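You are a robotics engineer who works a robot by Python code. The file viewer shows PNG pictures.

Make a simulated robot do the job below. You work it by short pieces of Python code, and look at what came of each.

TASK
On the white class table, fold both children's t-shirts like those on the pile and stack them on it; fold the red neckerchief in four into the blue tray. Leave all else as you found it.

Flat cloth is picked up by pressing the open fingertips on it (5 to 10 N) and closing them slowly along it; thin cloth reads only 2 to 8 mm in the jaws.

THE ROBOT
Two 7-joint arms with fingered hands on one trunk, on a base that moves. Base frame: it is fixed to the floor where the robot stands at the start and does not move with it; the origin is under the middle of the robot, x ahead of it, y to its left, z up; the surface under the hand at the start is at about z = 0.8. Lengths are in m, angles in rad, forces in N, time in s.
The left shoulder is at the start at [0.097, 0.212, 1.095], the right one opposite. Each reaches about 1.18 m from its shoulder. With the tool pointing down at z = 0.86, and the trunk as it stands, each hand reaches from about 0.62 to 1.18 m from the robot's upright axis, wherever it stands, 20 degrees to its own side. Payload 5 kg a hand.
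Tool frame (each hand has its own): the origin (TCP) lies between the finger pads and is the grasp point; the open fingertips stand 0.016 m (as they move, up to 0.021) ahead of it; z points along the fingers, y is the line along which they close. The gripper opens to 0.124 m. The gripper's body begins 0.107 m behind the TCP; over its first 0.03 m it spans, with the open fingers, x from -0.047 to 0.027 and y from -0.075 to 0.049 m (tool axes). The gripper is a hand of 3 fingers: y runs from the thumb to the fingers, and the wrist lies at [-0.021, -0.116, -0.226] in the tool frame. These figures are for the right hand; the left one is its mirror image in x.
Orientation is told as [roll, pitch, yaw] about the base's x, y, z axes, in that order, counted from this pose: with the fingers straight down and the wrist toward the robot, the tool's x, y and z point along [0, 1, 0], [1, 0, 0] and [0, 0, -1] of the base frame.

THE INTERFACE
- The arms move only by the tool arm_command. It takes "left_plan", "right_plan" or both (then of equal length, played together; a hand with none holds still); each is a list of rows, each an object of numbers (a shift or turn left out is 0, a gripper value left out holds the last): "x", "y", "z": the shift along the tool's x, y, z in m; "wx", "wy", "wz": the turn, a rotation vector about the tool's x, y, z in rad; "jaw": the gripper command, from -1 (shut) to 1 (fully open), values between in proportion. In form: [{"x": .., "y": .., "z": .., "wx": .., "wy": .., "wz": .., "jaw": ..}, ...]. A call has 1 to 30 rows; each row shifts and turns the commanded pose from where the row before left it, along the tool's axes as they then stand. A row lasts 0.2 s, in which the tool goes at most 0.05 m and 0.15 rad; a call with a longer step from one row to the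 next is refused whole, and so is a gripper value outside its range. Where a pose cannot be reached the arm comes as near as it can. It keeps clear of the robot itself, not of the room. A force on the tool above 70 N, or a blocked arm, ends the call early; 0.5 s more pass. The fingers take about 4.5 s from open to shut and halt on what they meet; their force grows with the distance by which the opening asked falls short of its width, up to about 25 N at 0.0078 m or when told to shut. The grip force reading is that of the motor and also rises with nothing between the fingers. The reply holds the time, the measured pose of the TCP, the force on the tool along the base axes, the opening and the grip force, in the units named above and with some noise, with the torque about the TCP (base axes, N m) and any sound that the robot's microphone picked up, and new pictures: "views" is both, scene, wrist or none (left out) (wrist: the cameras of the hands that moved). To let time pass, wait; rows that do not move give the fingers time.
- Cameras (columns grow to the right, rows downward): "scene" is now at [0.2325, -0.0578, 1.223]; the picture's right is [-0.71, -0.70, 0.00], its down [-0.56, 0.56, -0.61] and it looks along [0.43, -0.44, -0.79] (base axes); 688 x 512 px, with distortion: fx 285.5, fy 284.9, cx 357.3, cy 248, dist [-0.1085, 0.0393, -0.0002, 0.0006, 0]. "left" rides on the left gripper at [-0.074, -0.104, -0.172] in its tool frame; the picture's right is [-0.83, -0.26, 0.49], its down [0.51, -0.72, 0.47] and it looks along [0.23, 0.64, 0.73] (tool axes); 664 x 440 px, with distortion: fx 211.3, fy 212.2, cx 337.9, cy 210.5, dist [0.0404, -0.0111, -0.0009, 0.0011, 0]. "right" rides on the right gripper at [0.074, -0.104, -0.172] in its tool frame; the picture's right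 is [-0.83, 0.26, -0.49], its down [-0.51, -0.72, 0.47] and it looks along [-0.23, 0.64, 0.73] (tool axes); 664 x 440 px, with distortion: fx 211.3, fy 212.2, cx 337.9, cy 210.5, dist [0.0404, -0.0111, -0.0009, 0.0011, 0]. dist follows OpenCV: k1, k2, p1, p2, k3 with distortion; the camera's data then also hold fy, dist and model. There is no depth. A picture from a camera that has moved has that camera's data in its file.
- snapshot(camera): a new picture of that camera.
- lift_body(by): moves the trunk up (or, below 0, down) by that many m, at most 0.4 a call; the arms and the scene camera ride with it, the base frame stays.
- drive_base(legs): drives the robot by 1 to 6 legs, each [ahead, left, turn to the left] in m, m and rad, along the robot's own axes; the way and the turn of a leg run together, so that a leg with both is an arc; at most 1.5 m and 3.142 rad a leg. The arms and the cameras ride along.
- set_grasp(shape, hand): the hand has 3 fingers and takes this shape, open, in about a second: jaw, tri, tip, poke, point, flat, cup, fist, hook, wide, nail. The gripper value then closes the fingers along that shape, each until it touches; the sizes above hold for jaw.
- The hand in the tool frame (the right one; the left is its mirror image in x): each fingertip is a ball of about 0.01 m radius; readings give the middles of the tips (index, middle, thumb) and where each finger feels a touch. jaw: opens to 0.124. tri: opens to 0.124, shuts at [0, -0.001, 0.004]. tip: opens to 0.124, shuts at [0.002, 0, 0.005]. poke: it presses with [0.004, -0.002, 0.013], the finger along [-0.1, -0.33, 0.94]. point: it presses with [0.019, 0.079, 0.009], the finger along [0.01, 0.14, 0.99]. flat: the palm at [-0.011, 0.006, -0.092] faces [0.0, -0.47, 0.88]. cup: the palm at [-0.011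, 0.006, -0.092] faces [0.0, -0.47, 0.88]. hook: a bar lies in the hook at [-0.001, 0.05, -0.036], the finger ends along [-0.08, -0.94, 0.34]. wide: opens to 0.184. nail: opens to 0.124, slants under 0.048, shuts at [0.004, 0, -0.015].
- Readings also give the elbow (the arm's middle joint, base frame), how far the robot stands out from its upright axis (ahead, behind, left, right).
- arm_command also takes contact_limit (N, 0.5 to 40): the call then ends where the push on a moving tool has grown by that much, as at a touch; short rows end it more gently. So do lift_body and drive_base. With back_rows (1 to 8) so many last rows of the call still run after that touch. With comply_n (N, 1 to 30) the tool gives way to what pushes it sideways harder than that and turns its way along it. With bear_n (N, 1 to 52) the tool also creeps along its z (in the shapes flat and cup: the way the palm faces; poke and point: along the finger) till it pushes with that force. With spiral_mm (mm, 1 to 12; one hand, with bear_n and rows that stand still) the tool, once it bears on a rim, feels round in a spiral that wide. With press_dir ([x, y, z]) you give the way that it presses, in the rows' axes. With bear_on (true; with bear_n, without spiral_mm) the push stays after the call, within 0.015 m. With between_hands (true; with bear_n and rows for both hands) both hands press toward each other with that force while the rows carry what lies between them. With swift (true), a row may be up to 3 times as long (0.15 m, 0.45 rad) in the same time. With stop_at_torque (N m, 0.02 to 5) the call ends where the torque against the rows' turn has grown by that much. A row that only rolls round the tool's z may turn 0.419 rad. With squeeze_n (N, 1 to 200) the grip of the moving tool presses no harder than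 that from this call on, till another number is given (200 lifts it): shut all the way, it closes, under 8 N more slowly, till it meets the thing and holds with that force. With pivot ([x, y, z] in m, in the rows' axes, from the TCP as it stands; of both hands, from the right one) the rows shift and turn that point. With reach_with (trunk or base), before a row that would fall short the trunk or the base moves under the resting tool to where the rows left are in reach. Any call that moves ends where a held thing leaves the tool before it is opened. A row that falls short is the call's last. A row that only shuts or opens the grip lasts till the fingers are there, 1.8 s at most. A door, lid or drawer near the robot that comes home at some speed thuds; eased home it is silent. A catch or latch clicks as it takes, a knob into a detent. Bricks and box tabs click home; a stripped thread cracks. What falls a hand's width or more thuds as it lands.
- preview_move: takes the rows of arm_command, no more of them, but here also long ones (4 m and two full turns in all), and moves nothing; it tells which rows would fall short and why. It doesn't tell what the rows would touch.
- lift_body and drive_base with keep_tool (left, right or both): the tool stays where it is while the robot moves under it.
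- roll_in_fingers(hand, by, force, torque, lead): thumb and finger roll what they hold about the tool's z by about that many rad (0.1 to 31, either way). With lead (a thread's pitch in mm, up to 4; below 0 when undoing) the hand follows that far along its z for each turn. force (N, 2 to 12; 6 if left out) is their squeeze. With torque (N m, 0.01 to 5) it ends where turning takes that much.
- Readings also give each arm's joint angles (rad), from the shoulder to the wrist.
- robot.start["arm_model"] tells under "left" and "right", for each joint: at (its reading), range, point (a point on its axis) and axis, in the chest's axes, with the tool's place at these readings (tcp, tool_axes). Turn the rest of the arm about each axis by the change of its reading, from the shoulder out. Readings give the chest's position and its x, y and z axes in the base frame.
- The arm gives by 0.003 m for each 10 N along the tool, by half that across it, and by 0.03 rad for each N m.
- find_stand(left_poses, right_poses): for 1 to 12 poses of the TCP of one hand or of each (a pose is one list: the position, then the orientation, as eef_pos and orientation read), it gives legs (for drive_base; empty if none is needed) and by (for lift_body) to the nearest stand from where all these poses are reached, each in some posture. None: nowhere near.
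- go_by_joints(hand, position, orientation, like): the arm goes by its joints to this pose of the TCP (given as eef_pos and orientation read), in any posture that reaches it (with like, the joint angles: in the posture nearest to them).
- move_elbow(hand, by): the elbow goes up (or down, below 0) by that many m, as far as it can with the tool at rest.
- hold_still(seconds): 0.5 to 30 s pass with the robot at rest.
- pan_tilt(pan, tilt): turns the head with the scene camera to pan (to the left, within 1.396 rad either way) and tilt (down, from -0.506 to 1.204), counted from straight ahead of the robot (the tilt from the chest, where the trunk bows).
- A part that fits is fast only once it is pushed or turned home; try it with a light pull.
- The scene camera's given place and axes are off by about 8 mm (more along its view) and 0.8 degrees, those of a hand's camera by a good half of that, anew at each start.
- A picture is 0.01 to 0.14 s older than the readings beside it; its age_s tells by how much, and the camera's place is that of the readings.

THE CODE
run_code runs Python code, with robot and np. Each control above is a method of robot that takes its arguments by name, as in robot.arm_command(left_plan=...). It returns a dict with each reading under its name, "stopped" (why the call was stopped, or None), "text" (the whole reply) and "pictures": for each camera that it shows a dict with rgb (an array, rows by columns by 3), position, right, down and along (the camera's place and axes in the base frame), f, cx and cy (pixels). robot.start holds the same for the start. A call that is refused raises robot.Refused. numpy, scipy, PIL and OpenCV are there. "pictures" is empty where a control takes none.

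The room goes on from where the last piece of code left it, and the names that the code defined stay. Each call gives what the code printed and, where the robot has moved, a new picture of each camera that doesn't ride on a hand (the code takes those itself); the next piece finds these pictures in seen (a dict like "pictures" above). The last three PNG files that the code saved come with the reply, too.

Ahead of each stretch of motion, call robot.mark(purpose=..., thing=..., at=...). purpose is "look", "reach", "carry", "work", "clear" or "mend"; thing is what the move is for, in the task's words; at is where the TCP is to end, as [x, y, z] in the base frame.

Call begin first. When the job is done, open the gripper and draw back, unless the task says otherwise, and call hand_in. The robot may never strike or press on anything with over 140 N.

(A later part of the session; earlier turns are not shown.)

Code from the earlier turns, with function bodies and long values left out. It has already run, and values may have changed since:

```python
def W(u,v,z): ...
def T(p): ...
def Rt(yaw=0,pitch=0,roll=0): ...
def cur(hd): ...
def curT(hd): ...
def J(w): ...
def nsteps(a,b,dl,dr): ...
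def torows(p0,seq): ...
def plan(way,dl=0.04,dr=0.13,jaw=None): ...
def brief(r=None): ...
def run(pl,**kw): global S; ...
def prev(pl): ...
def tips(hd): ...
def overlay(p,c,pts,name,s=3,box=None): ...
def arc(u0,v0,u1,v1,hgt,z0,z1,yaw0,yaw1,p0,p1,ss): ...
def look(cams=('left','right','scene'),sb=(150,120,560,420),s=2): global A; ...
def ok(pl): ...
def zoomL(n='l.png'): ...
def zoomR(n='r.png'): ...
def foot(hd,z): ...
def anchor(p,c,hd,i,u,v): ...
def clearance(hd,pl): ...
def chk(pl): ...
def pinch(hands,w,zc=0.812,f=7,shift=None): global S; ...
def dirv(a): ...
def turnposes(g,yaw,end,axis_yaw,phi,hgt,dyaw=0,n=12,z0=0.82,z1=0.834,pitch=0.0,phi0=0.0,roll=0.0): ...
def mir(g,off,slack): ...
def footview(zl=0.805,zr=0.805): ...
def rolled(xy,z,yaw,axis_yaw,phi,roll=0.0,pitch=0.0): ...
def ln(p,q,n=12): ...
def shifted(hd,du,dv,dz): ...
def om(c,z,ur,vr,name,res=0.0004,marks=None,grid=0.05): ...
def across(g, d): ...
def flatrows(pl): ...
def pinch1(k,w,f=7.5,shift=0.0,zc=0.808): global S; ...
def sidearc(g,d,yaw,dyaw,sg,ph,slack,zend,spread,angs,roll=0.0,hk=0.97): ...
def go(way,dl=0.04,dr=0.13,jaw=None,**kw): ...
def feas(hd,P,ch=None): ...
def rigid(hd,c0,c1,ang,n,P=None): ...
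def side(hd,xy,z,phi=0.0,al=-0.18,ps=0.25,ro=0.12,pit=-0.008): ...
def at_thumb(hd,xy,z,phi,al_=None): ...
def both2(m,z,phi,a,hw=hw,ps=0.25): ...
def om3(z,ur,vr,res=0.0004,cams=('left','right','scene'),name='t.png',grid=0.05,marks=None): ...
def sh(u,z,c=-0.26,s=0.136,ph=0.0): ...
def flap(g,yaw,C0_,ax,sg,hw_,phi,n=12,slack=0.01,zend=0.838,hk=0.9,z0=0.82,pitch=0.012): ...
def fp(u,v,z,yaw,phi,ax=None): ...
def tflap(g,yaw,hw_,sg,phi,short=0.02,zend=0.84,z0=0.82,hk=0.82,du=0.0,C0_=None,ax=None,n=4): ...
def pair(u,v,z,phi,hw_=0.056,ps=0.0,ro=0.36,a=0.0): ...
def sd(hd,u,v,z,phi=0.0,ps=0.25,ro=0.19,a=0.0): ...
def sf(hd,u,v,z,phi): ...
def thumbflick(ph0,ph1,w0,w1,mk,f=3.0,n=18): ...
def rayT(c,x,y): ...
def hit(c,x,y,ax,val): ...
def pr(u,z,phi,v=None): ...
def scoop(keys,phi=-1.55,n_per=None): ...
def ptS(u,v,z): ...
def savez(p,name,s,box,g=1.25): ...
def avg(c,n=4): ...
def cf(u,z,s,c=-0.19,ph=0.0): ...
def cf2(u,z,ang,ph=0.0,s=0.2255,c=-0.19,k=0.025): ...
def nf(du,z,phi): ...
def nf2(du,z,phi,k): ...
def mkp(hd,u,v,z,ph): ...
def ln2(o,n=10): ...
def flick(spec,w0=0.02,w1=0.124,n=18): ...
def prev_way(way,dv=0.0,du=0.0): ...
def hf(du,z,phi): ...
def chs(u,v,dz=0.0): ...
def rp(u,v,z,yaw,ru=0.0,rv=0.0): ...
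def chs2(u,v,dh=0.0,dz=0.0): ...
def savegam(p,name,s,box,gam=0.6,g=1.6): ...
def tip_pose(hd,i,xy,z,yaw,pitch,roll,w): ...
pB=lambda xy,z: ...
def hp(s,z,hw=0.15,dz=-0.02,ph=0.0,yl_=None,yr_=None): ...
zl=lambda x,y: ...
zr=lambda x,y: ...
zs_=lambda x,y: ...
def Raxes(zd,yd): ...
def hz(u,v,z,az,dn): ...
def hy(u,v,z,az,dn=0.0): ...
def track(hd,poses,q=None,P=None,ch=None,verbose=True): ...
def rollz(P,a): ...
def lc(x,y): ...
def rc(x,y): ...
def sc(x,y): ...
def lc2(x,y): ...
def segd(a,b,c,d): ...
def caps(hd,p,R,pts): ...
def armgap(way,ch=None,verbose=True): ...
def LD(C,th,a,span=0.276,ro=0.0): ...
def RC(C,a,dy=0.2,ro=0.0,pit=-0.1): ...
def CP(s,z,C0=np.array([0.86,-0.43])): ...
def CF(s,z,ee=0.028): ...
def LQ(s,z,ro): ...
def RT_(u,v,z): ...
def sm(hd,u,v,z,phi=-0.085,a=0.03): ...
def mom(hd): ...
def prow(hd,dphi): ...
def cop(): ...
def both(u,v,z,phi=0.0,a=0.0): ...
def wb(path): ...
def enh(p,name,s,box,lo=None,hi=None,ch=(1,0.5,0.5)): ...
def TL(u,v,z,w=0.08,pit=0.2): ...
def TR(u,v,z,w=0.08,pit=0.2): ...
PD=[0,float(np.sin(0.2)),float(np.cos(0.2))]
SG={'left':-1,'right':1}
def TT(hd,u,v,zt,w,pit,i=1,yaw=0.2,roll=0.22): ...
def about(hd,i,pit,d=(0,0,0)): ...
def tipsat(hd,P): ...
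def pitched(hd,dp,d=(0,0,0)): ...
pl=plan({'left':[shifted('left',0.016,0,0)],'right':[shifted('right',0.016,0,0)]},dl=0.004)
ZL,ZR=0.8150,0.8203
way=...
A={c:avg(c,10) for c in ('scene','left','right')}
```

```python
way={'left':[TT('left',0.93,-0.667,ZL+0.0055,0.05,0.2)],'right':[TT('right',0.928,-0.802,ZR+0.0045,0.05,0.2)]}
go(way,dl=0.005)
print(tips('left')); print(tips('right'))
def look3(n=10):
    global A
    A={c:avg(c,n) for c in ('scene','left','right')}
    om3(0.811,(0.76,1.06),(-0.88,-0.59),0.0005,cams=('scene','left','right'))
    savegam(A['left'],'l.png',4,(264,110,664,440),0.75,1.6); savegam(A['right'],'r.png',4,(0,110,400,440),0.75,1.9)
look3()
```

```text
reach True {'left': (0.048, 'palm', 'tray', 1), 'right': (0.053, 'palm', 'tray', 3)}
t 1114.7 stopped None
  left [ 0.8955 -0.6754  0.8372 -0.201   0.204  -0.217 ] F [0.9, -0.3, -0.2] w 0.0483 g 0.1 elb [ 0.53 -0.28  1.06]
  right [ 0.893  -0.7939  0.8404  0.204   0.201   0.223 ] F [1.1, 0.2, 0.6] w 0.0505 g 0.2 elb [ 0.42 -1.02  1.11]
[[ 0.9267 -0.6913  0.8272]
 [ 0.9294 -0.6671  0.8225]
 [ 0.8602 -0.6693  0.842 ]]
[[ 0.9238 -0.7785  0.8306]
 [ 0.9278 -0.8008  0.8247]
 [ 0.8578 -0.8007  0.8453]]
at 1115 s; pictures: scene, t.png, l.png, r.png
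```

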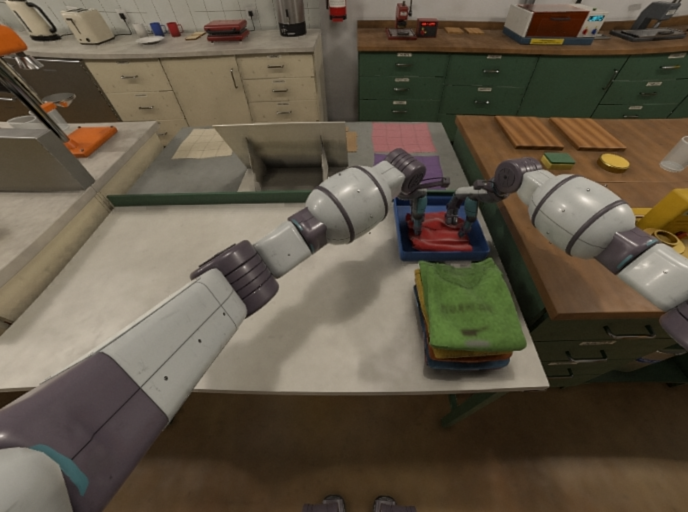

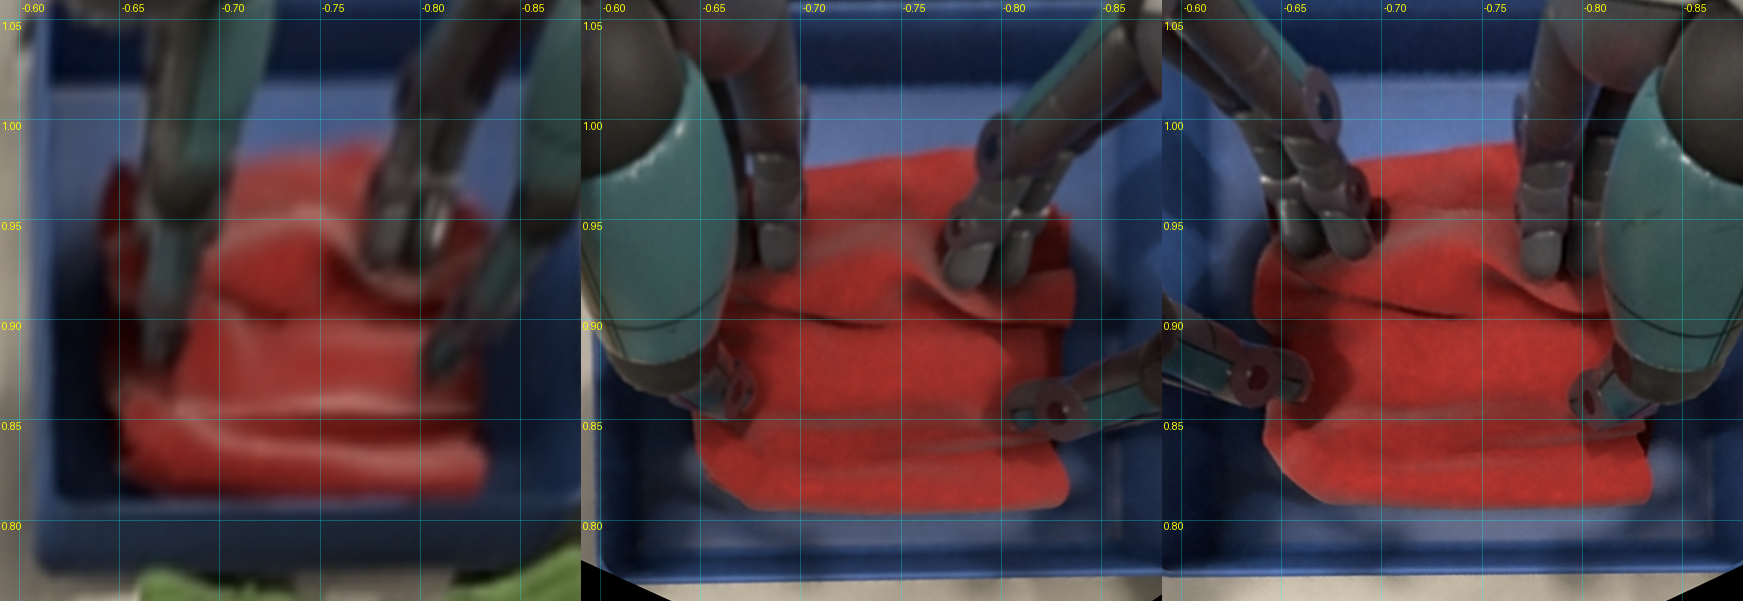

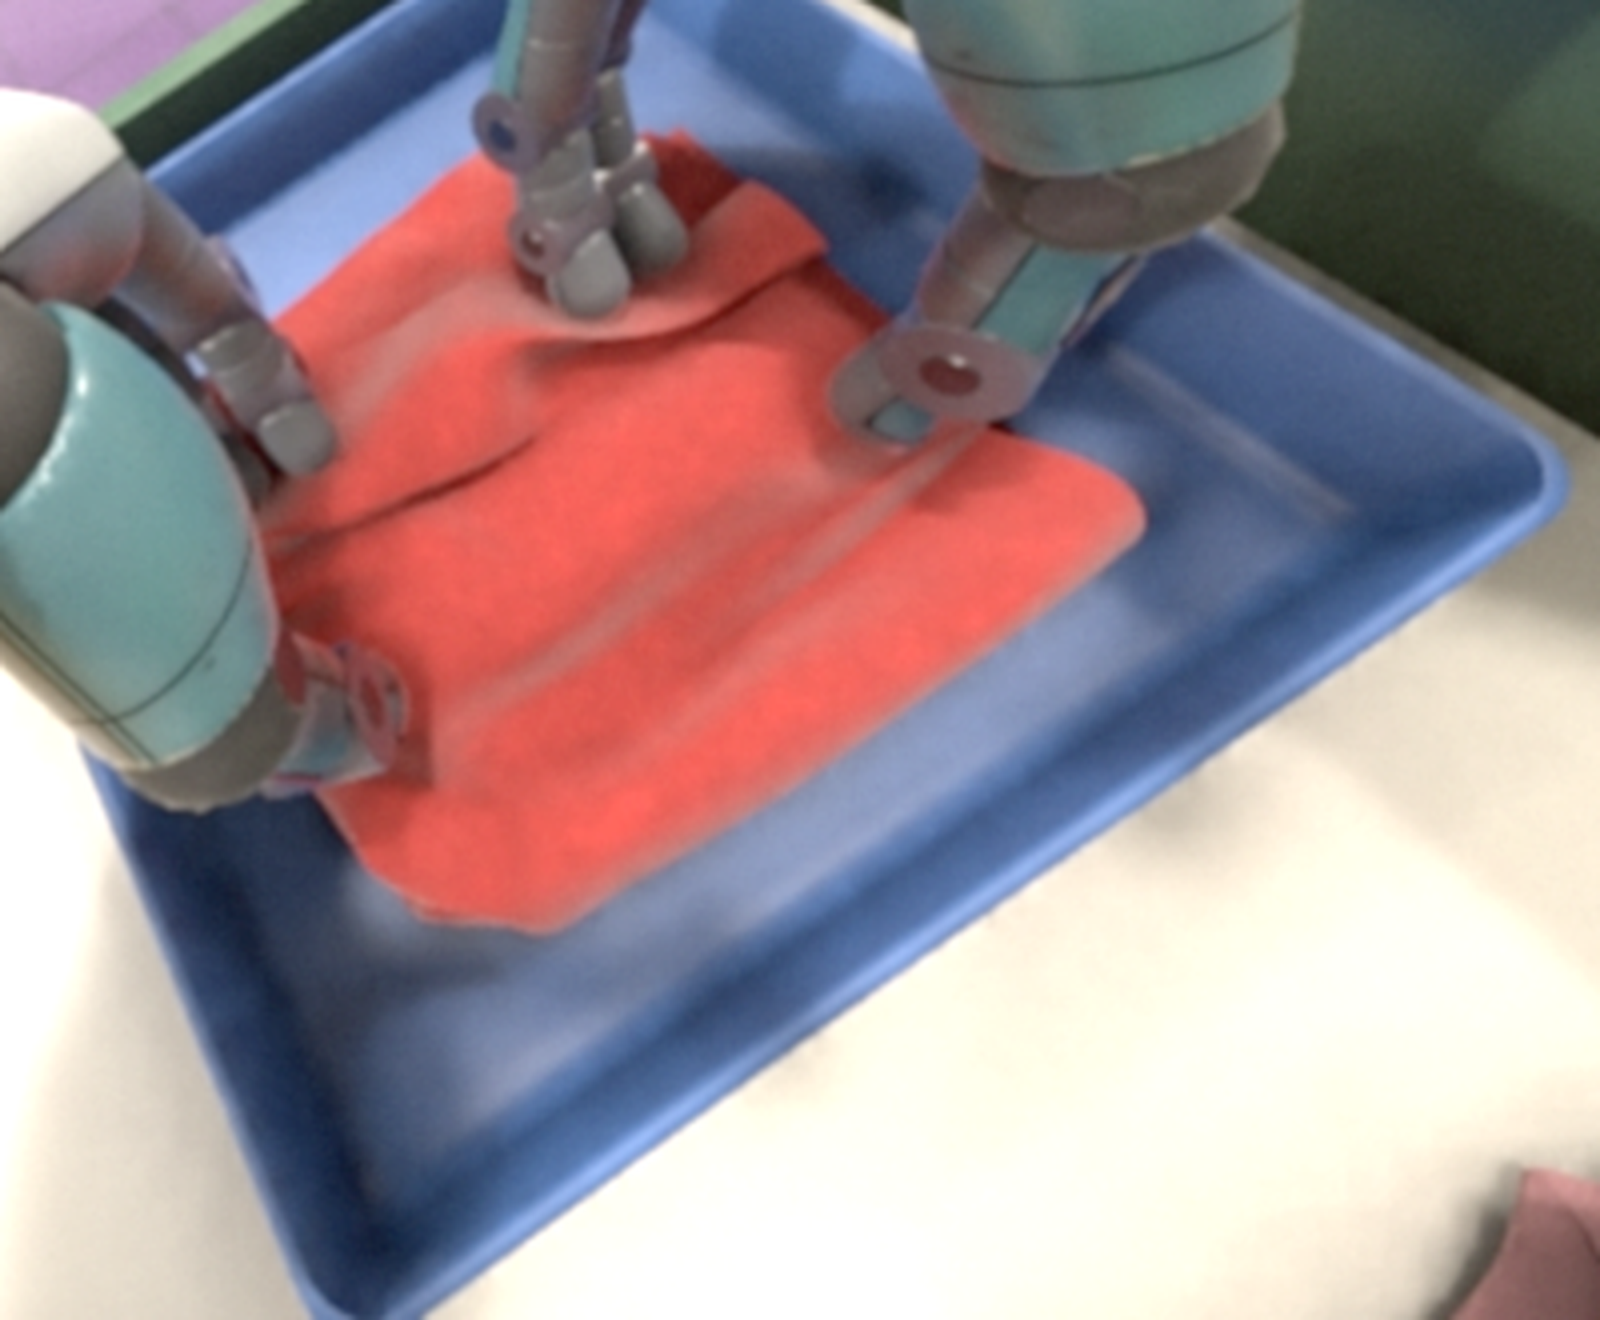

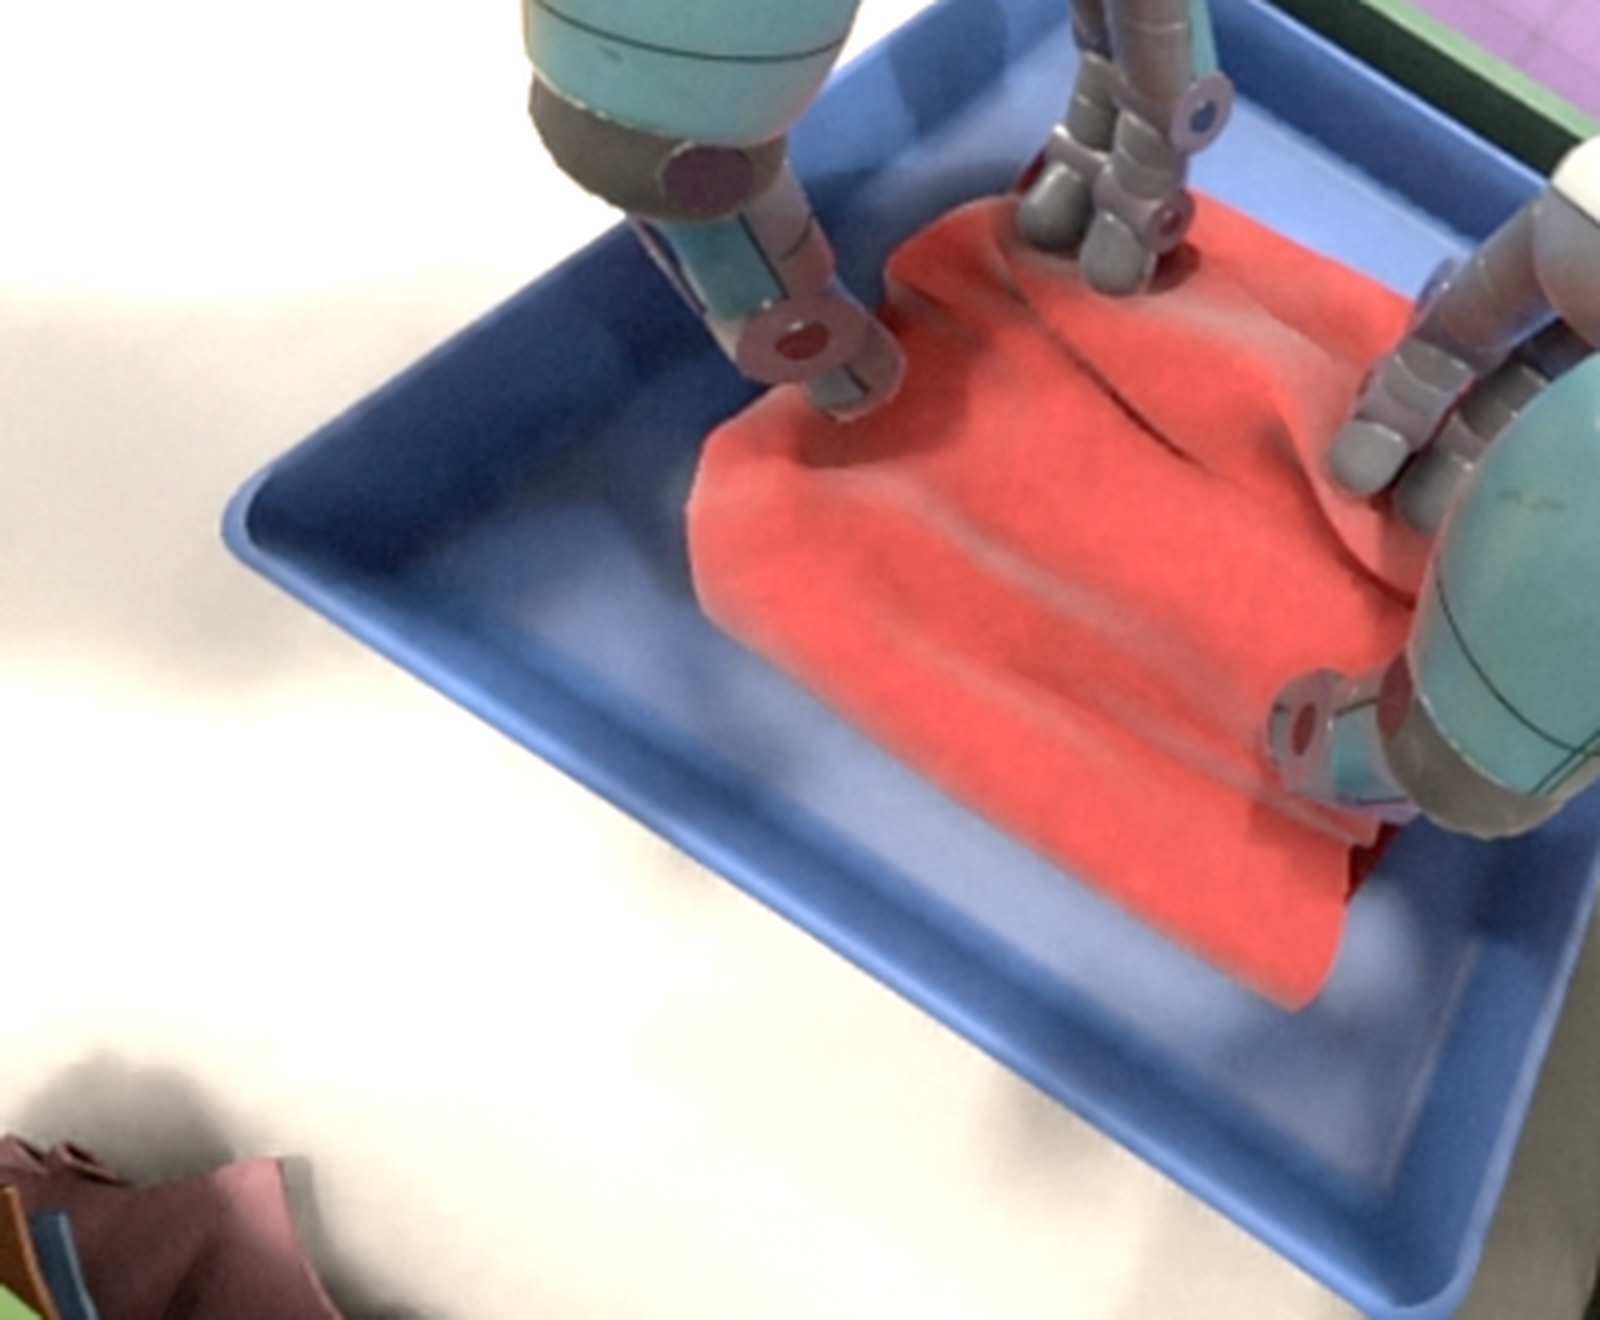

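```python
way={'left':[TT('left',0.928,-0.666,ZL+0.018,0.045,0.2),TT('left',0.945,-0.662,ZL+0.022,0.04,0.2)],'right':[TT('right',0.927,-0.802,ZR+0.018,0.045,0.2),TT('right',0.945,-0.795,ZR+0.024,0.04,0.2)]}
go(way,dl=0.007,jaw={'left':[J(0.045),J(0.04)],'right':[J(0.045),J(0.04)]})
print(tips('left')); print(tips('right'))
look3(14)
```

```text
reach True {'left': (0.056, 'palm', 'tray', 0), 'right': (0.06, 'palm', 'tray', 0)}
t 1116.5 stopped None
  left [ 0.9149 -0.6702  0.8509 -0.203   0.194  -0.223 ] F [0.6, -0.2, -0.3] w 0.0407 g 0.1 elb [ 0.54 -0.28  1.07]
  right [ 0.915  -0.7864  0.858   0.194   0.203   0.216 ] F [0.9, 0.4, 0.6] w 0.0422 g 0.1 elb [ 0.44 -1.01  1.12]
[[ 0.9422 -0.6851  0.8433]
 [ 0.9446 -0.6615  0.8364]
 [ 0.8841 -0.6645  0.8536]]
[[ 0.9409 -0.7726  0.8493]
 [ 0.9454 -0.7941  0.8449]
 [ 0.8844 -0.7917  0.8613]]
at 1117 s; pictures: scene, t.png, l.png, r.png
```

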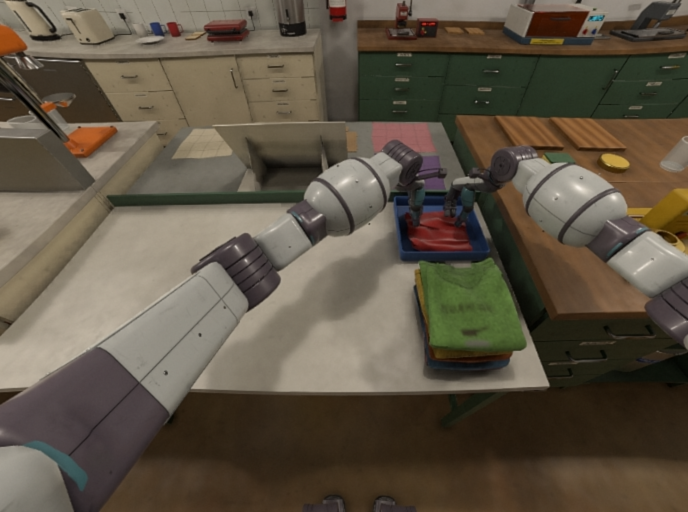

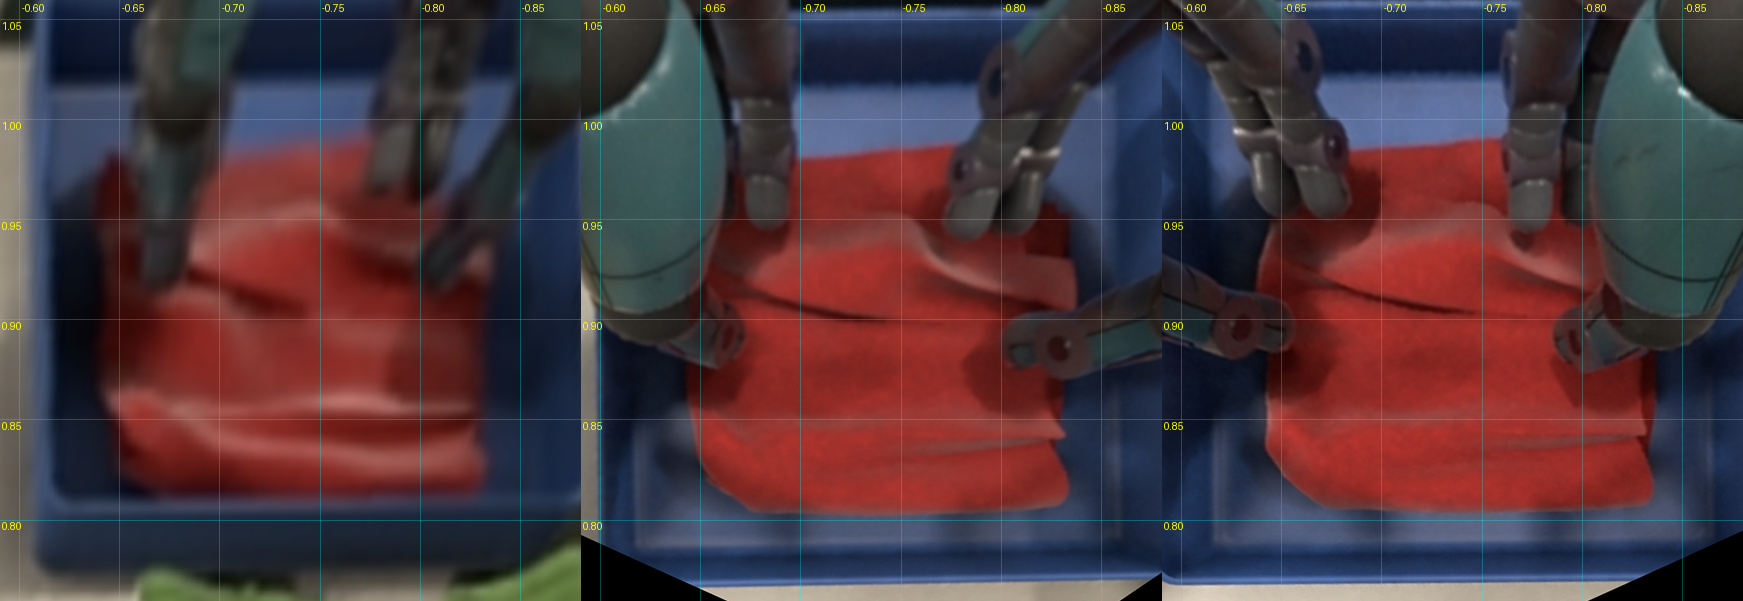

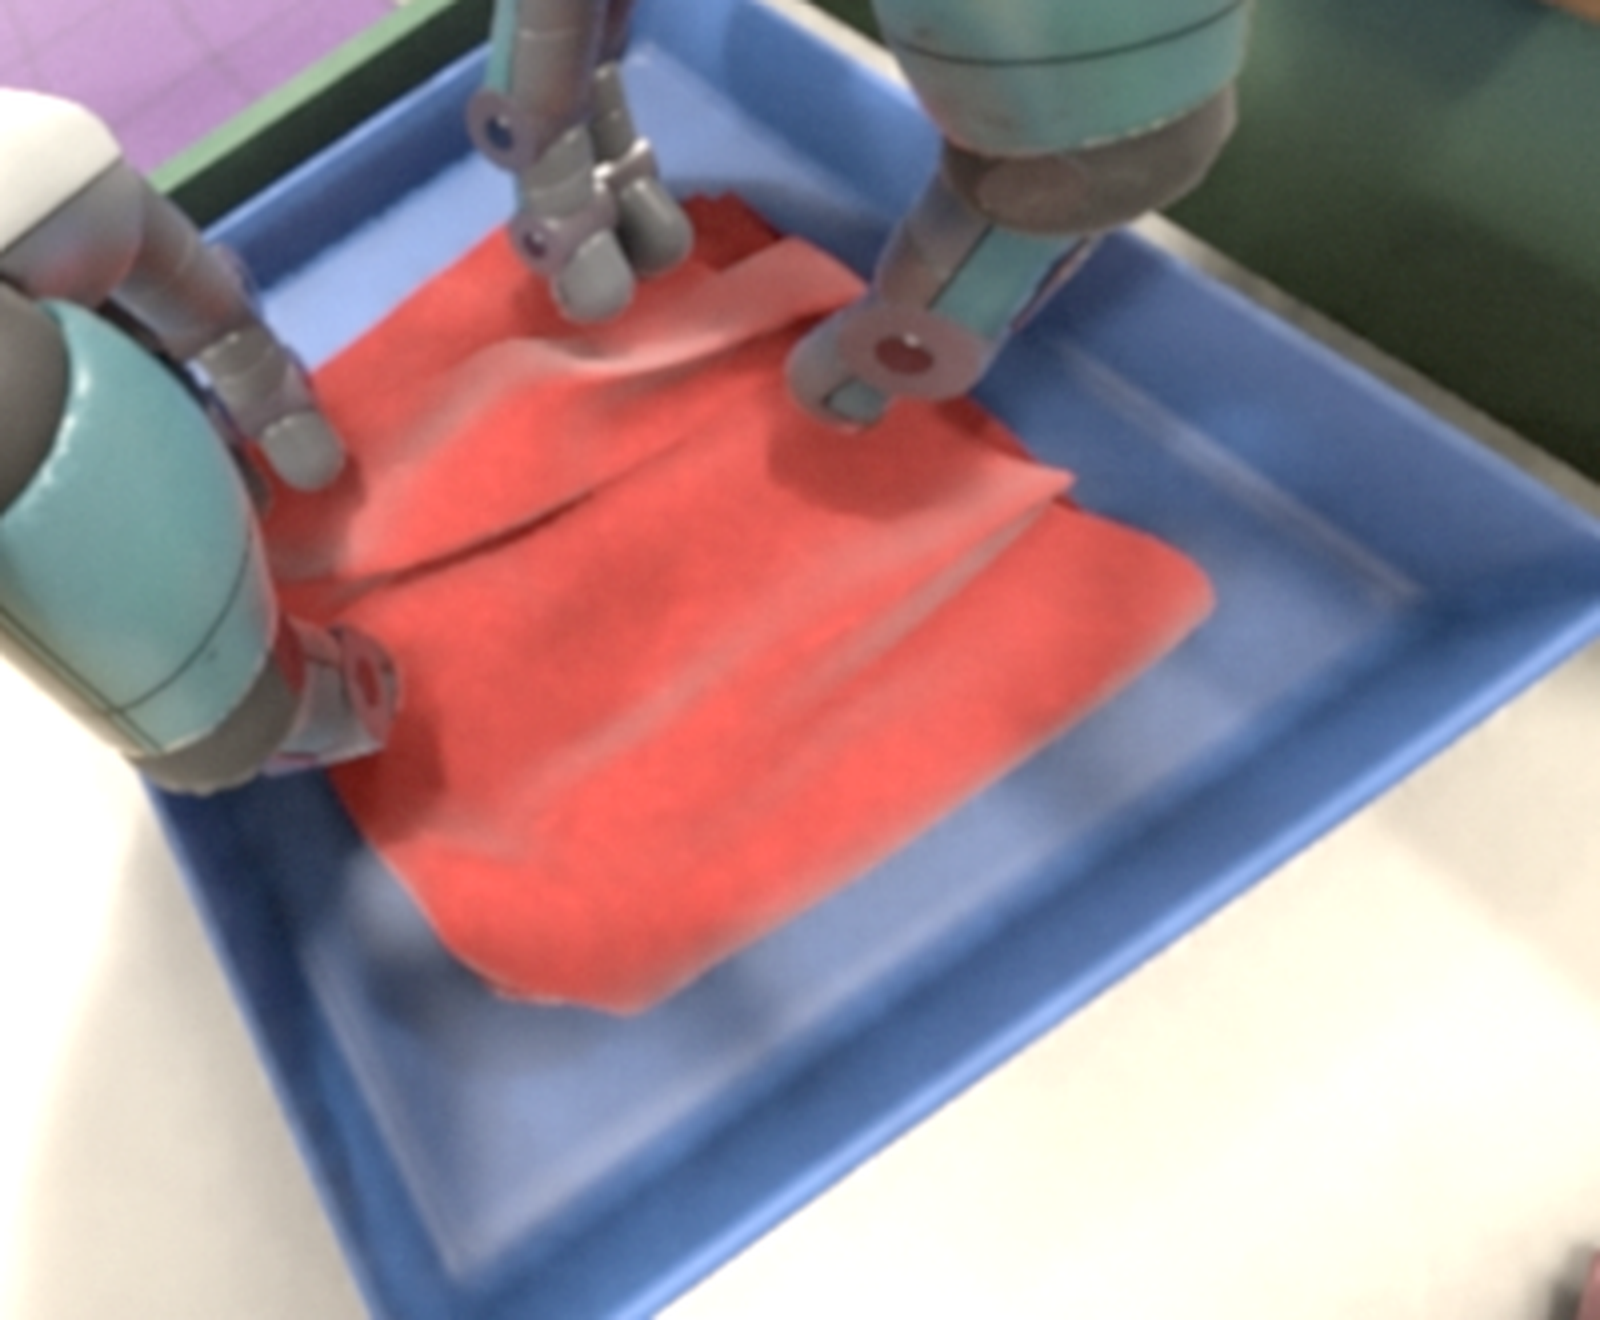

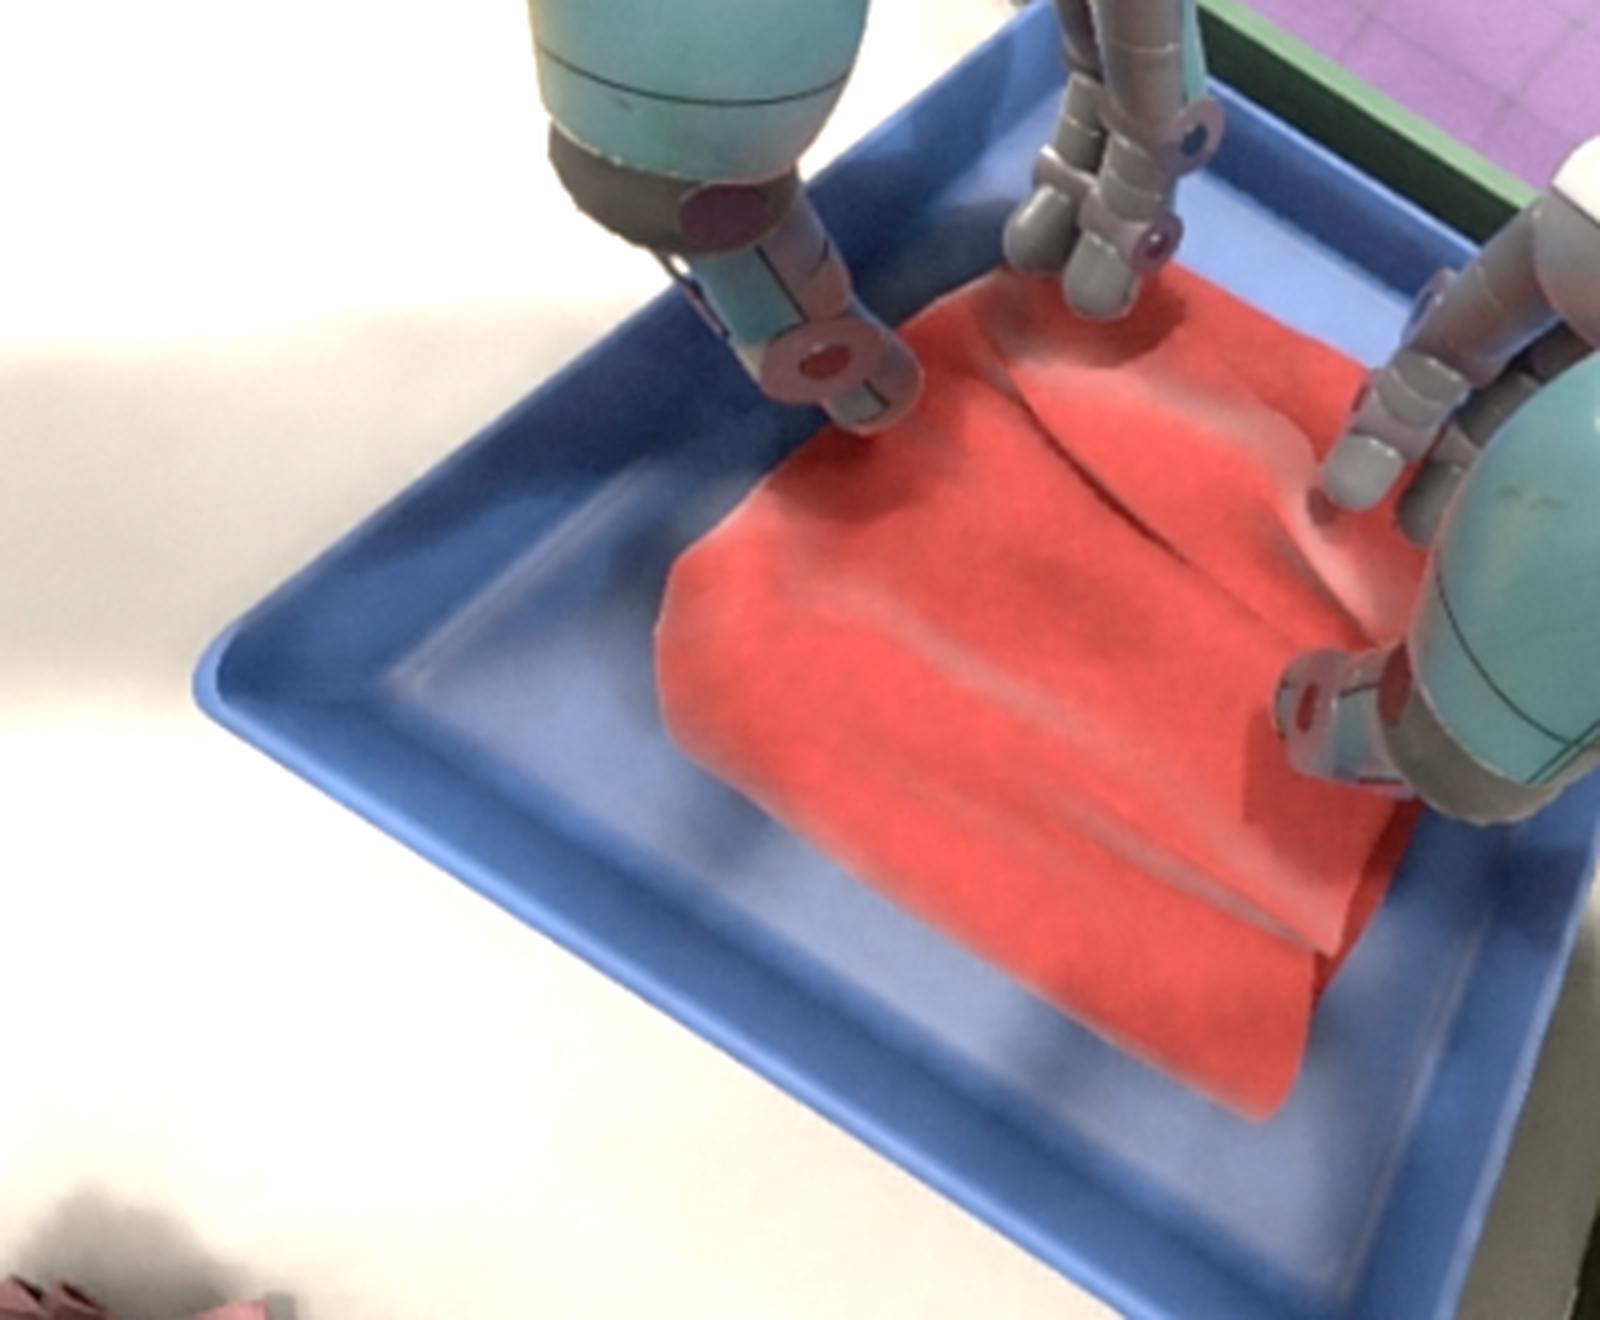

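```python
robot.mark(purpose='mend',thing='red neckerchief',at=list(map(float,TT('right',0.965,-0.793,ZR,0.04,0.2)[0])))
way={'left':[TT('left',0.945,-0.661,ZL+0.008,0.04,0.2),TT('left',0.943,-0.661,ZL+0.0005,0.04,0.2)],'right':[TT('right',0.948,-0.793,ZR+0.008,0.04,0.2),TT('right',0.945,-0.793,ZR+0.001,0.04,0.2)]}
go(way,dl=[0.008,0.003],contact_limit=3)
print(tips('left')); print(tips('right'))
pl=plan({'left':[shifted('left',0.022,0,0)],'right':[shifted('right',0.022,0,0)]},dl=0.005)
for k in pl: pl[k]=[{}]*2+pl[k]
run(pl,bear_n=3.5,press_dir=PD)
print(tips('left')); print(tips('right'))
look3()
```

```text
reach True {'left': (0.043, 'palm', 'tray', 4), 'right': (0.049, 'palm', 'tray', 4)}
t 1118.2 stopped None
  left [ 0.914  -0.6704  0.829  -0.197   0.201  -0.22  ] F [0.7, -0.2, 0.2] w 0.0407 g 0.1 elb [ 0.53 -0.28  1.06]
  right [ 0.9145 -0.7846  0.835   0.204   0.194   0.222 ] F [1.0, 0.9, 1.1] w 0.0422 g 0.1 elb [ 0.44 -1.    1.11]
[[ 0.9413 -0.6851  0.8212]
 [ 0.9435 -0.6615  0.8144]
 [ 0.8832 -0.6649  0.832 ]]
[[ 0.9403 -0.7704  0.8266]
 [ 0.9451 -0.7919  0.8221]
 [ 0.8839 -0.7901  0.8381]]
t 1120.2 stopped None
  left [ 0.9351 -0.6711  0.8285 -0.197   0.197  -0.216 ] F [0.1, 0.9, 4.9] w 0.0403 g 0.1 elb [ 0.54 -0.3   1.07]
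  right [ 0.9361 -0.7832  0.8346  0.202   0.19    0.222 ] F [-0.3, 0.6, 5.0] w 0.0407 g 0.0 elb [ 0.45 -0.98  1.11]
[[ 0.9625 -0.6859  0.8207]
 [ 0.9638 -0.663   0.8157]
 [ 0.9043 -0.6657  0.8313]]
[[ 0.9619 -0.7691  0.8263]
 [ 0.9649 -0.7929  0.8206]
 [ 0.9055 -0.7887  0.8375]]
at 1120 s; pictures: scene, t.png, l.png, r.png
```

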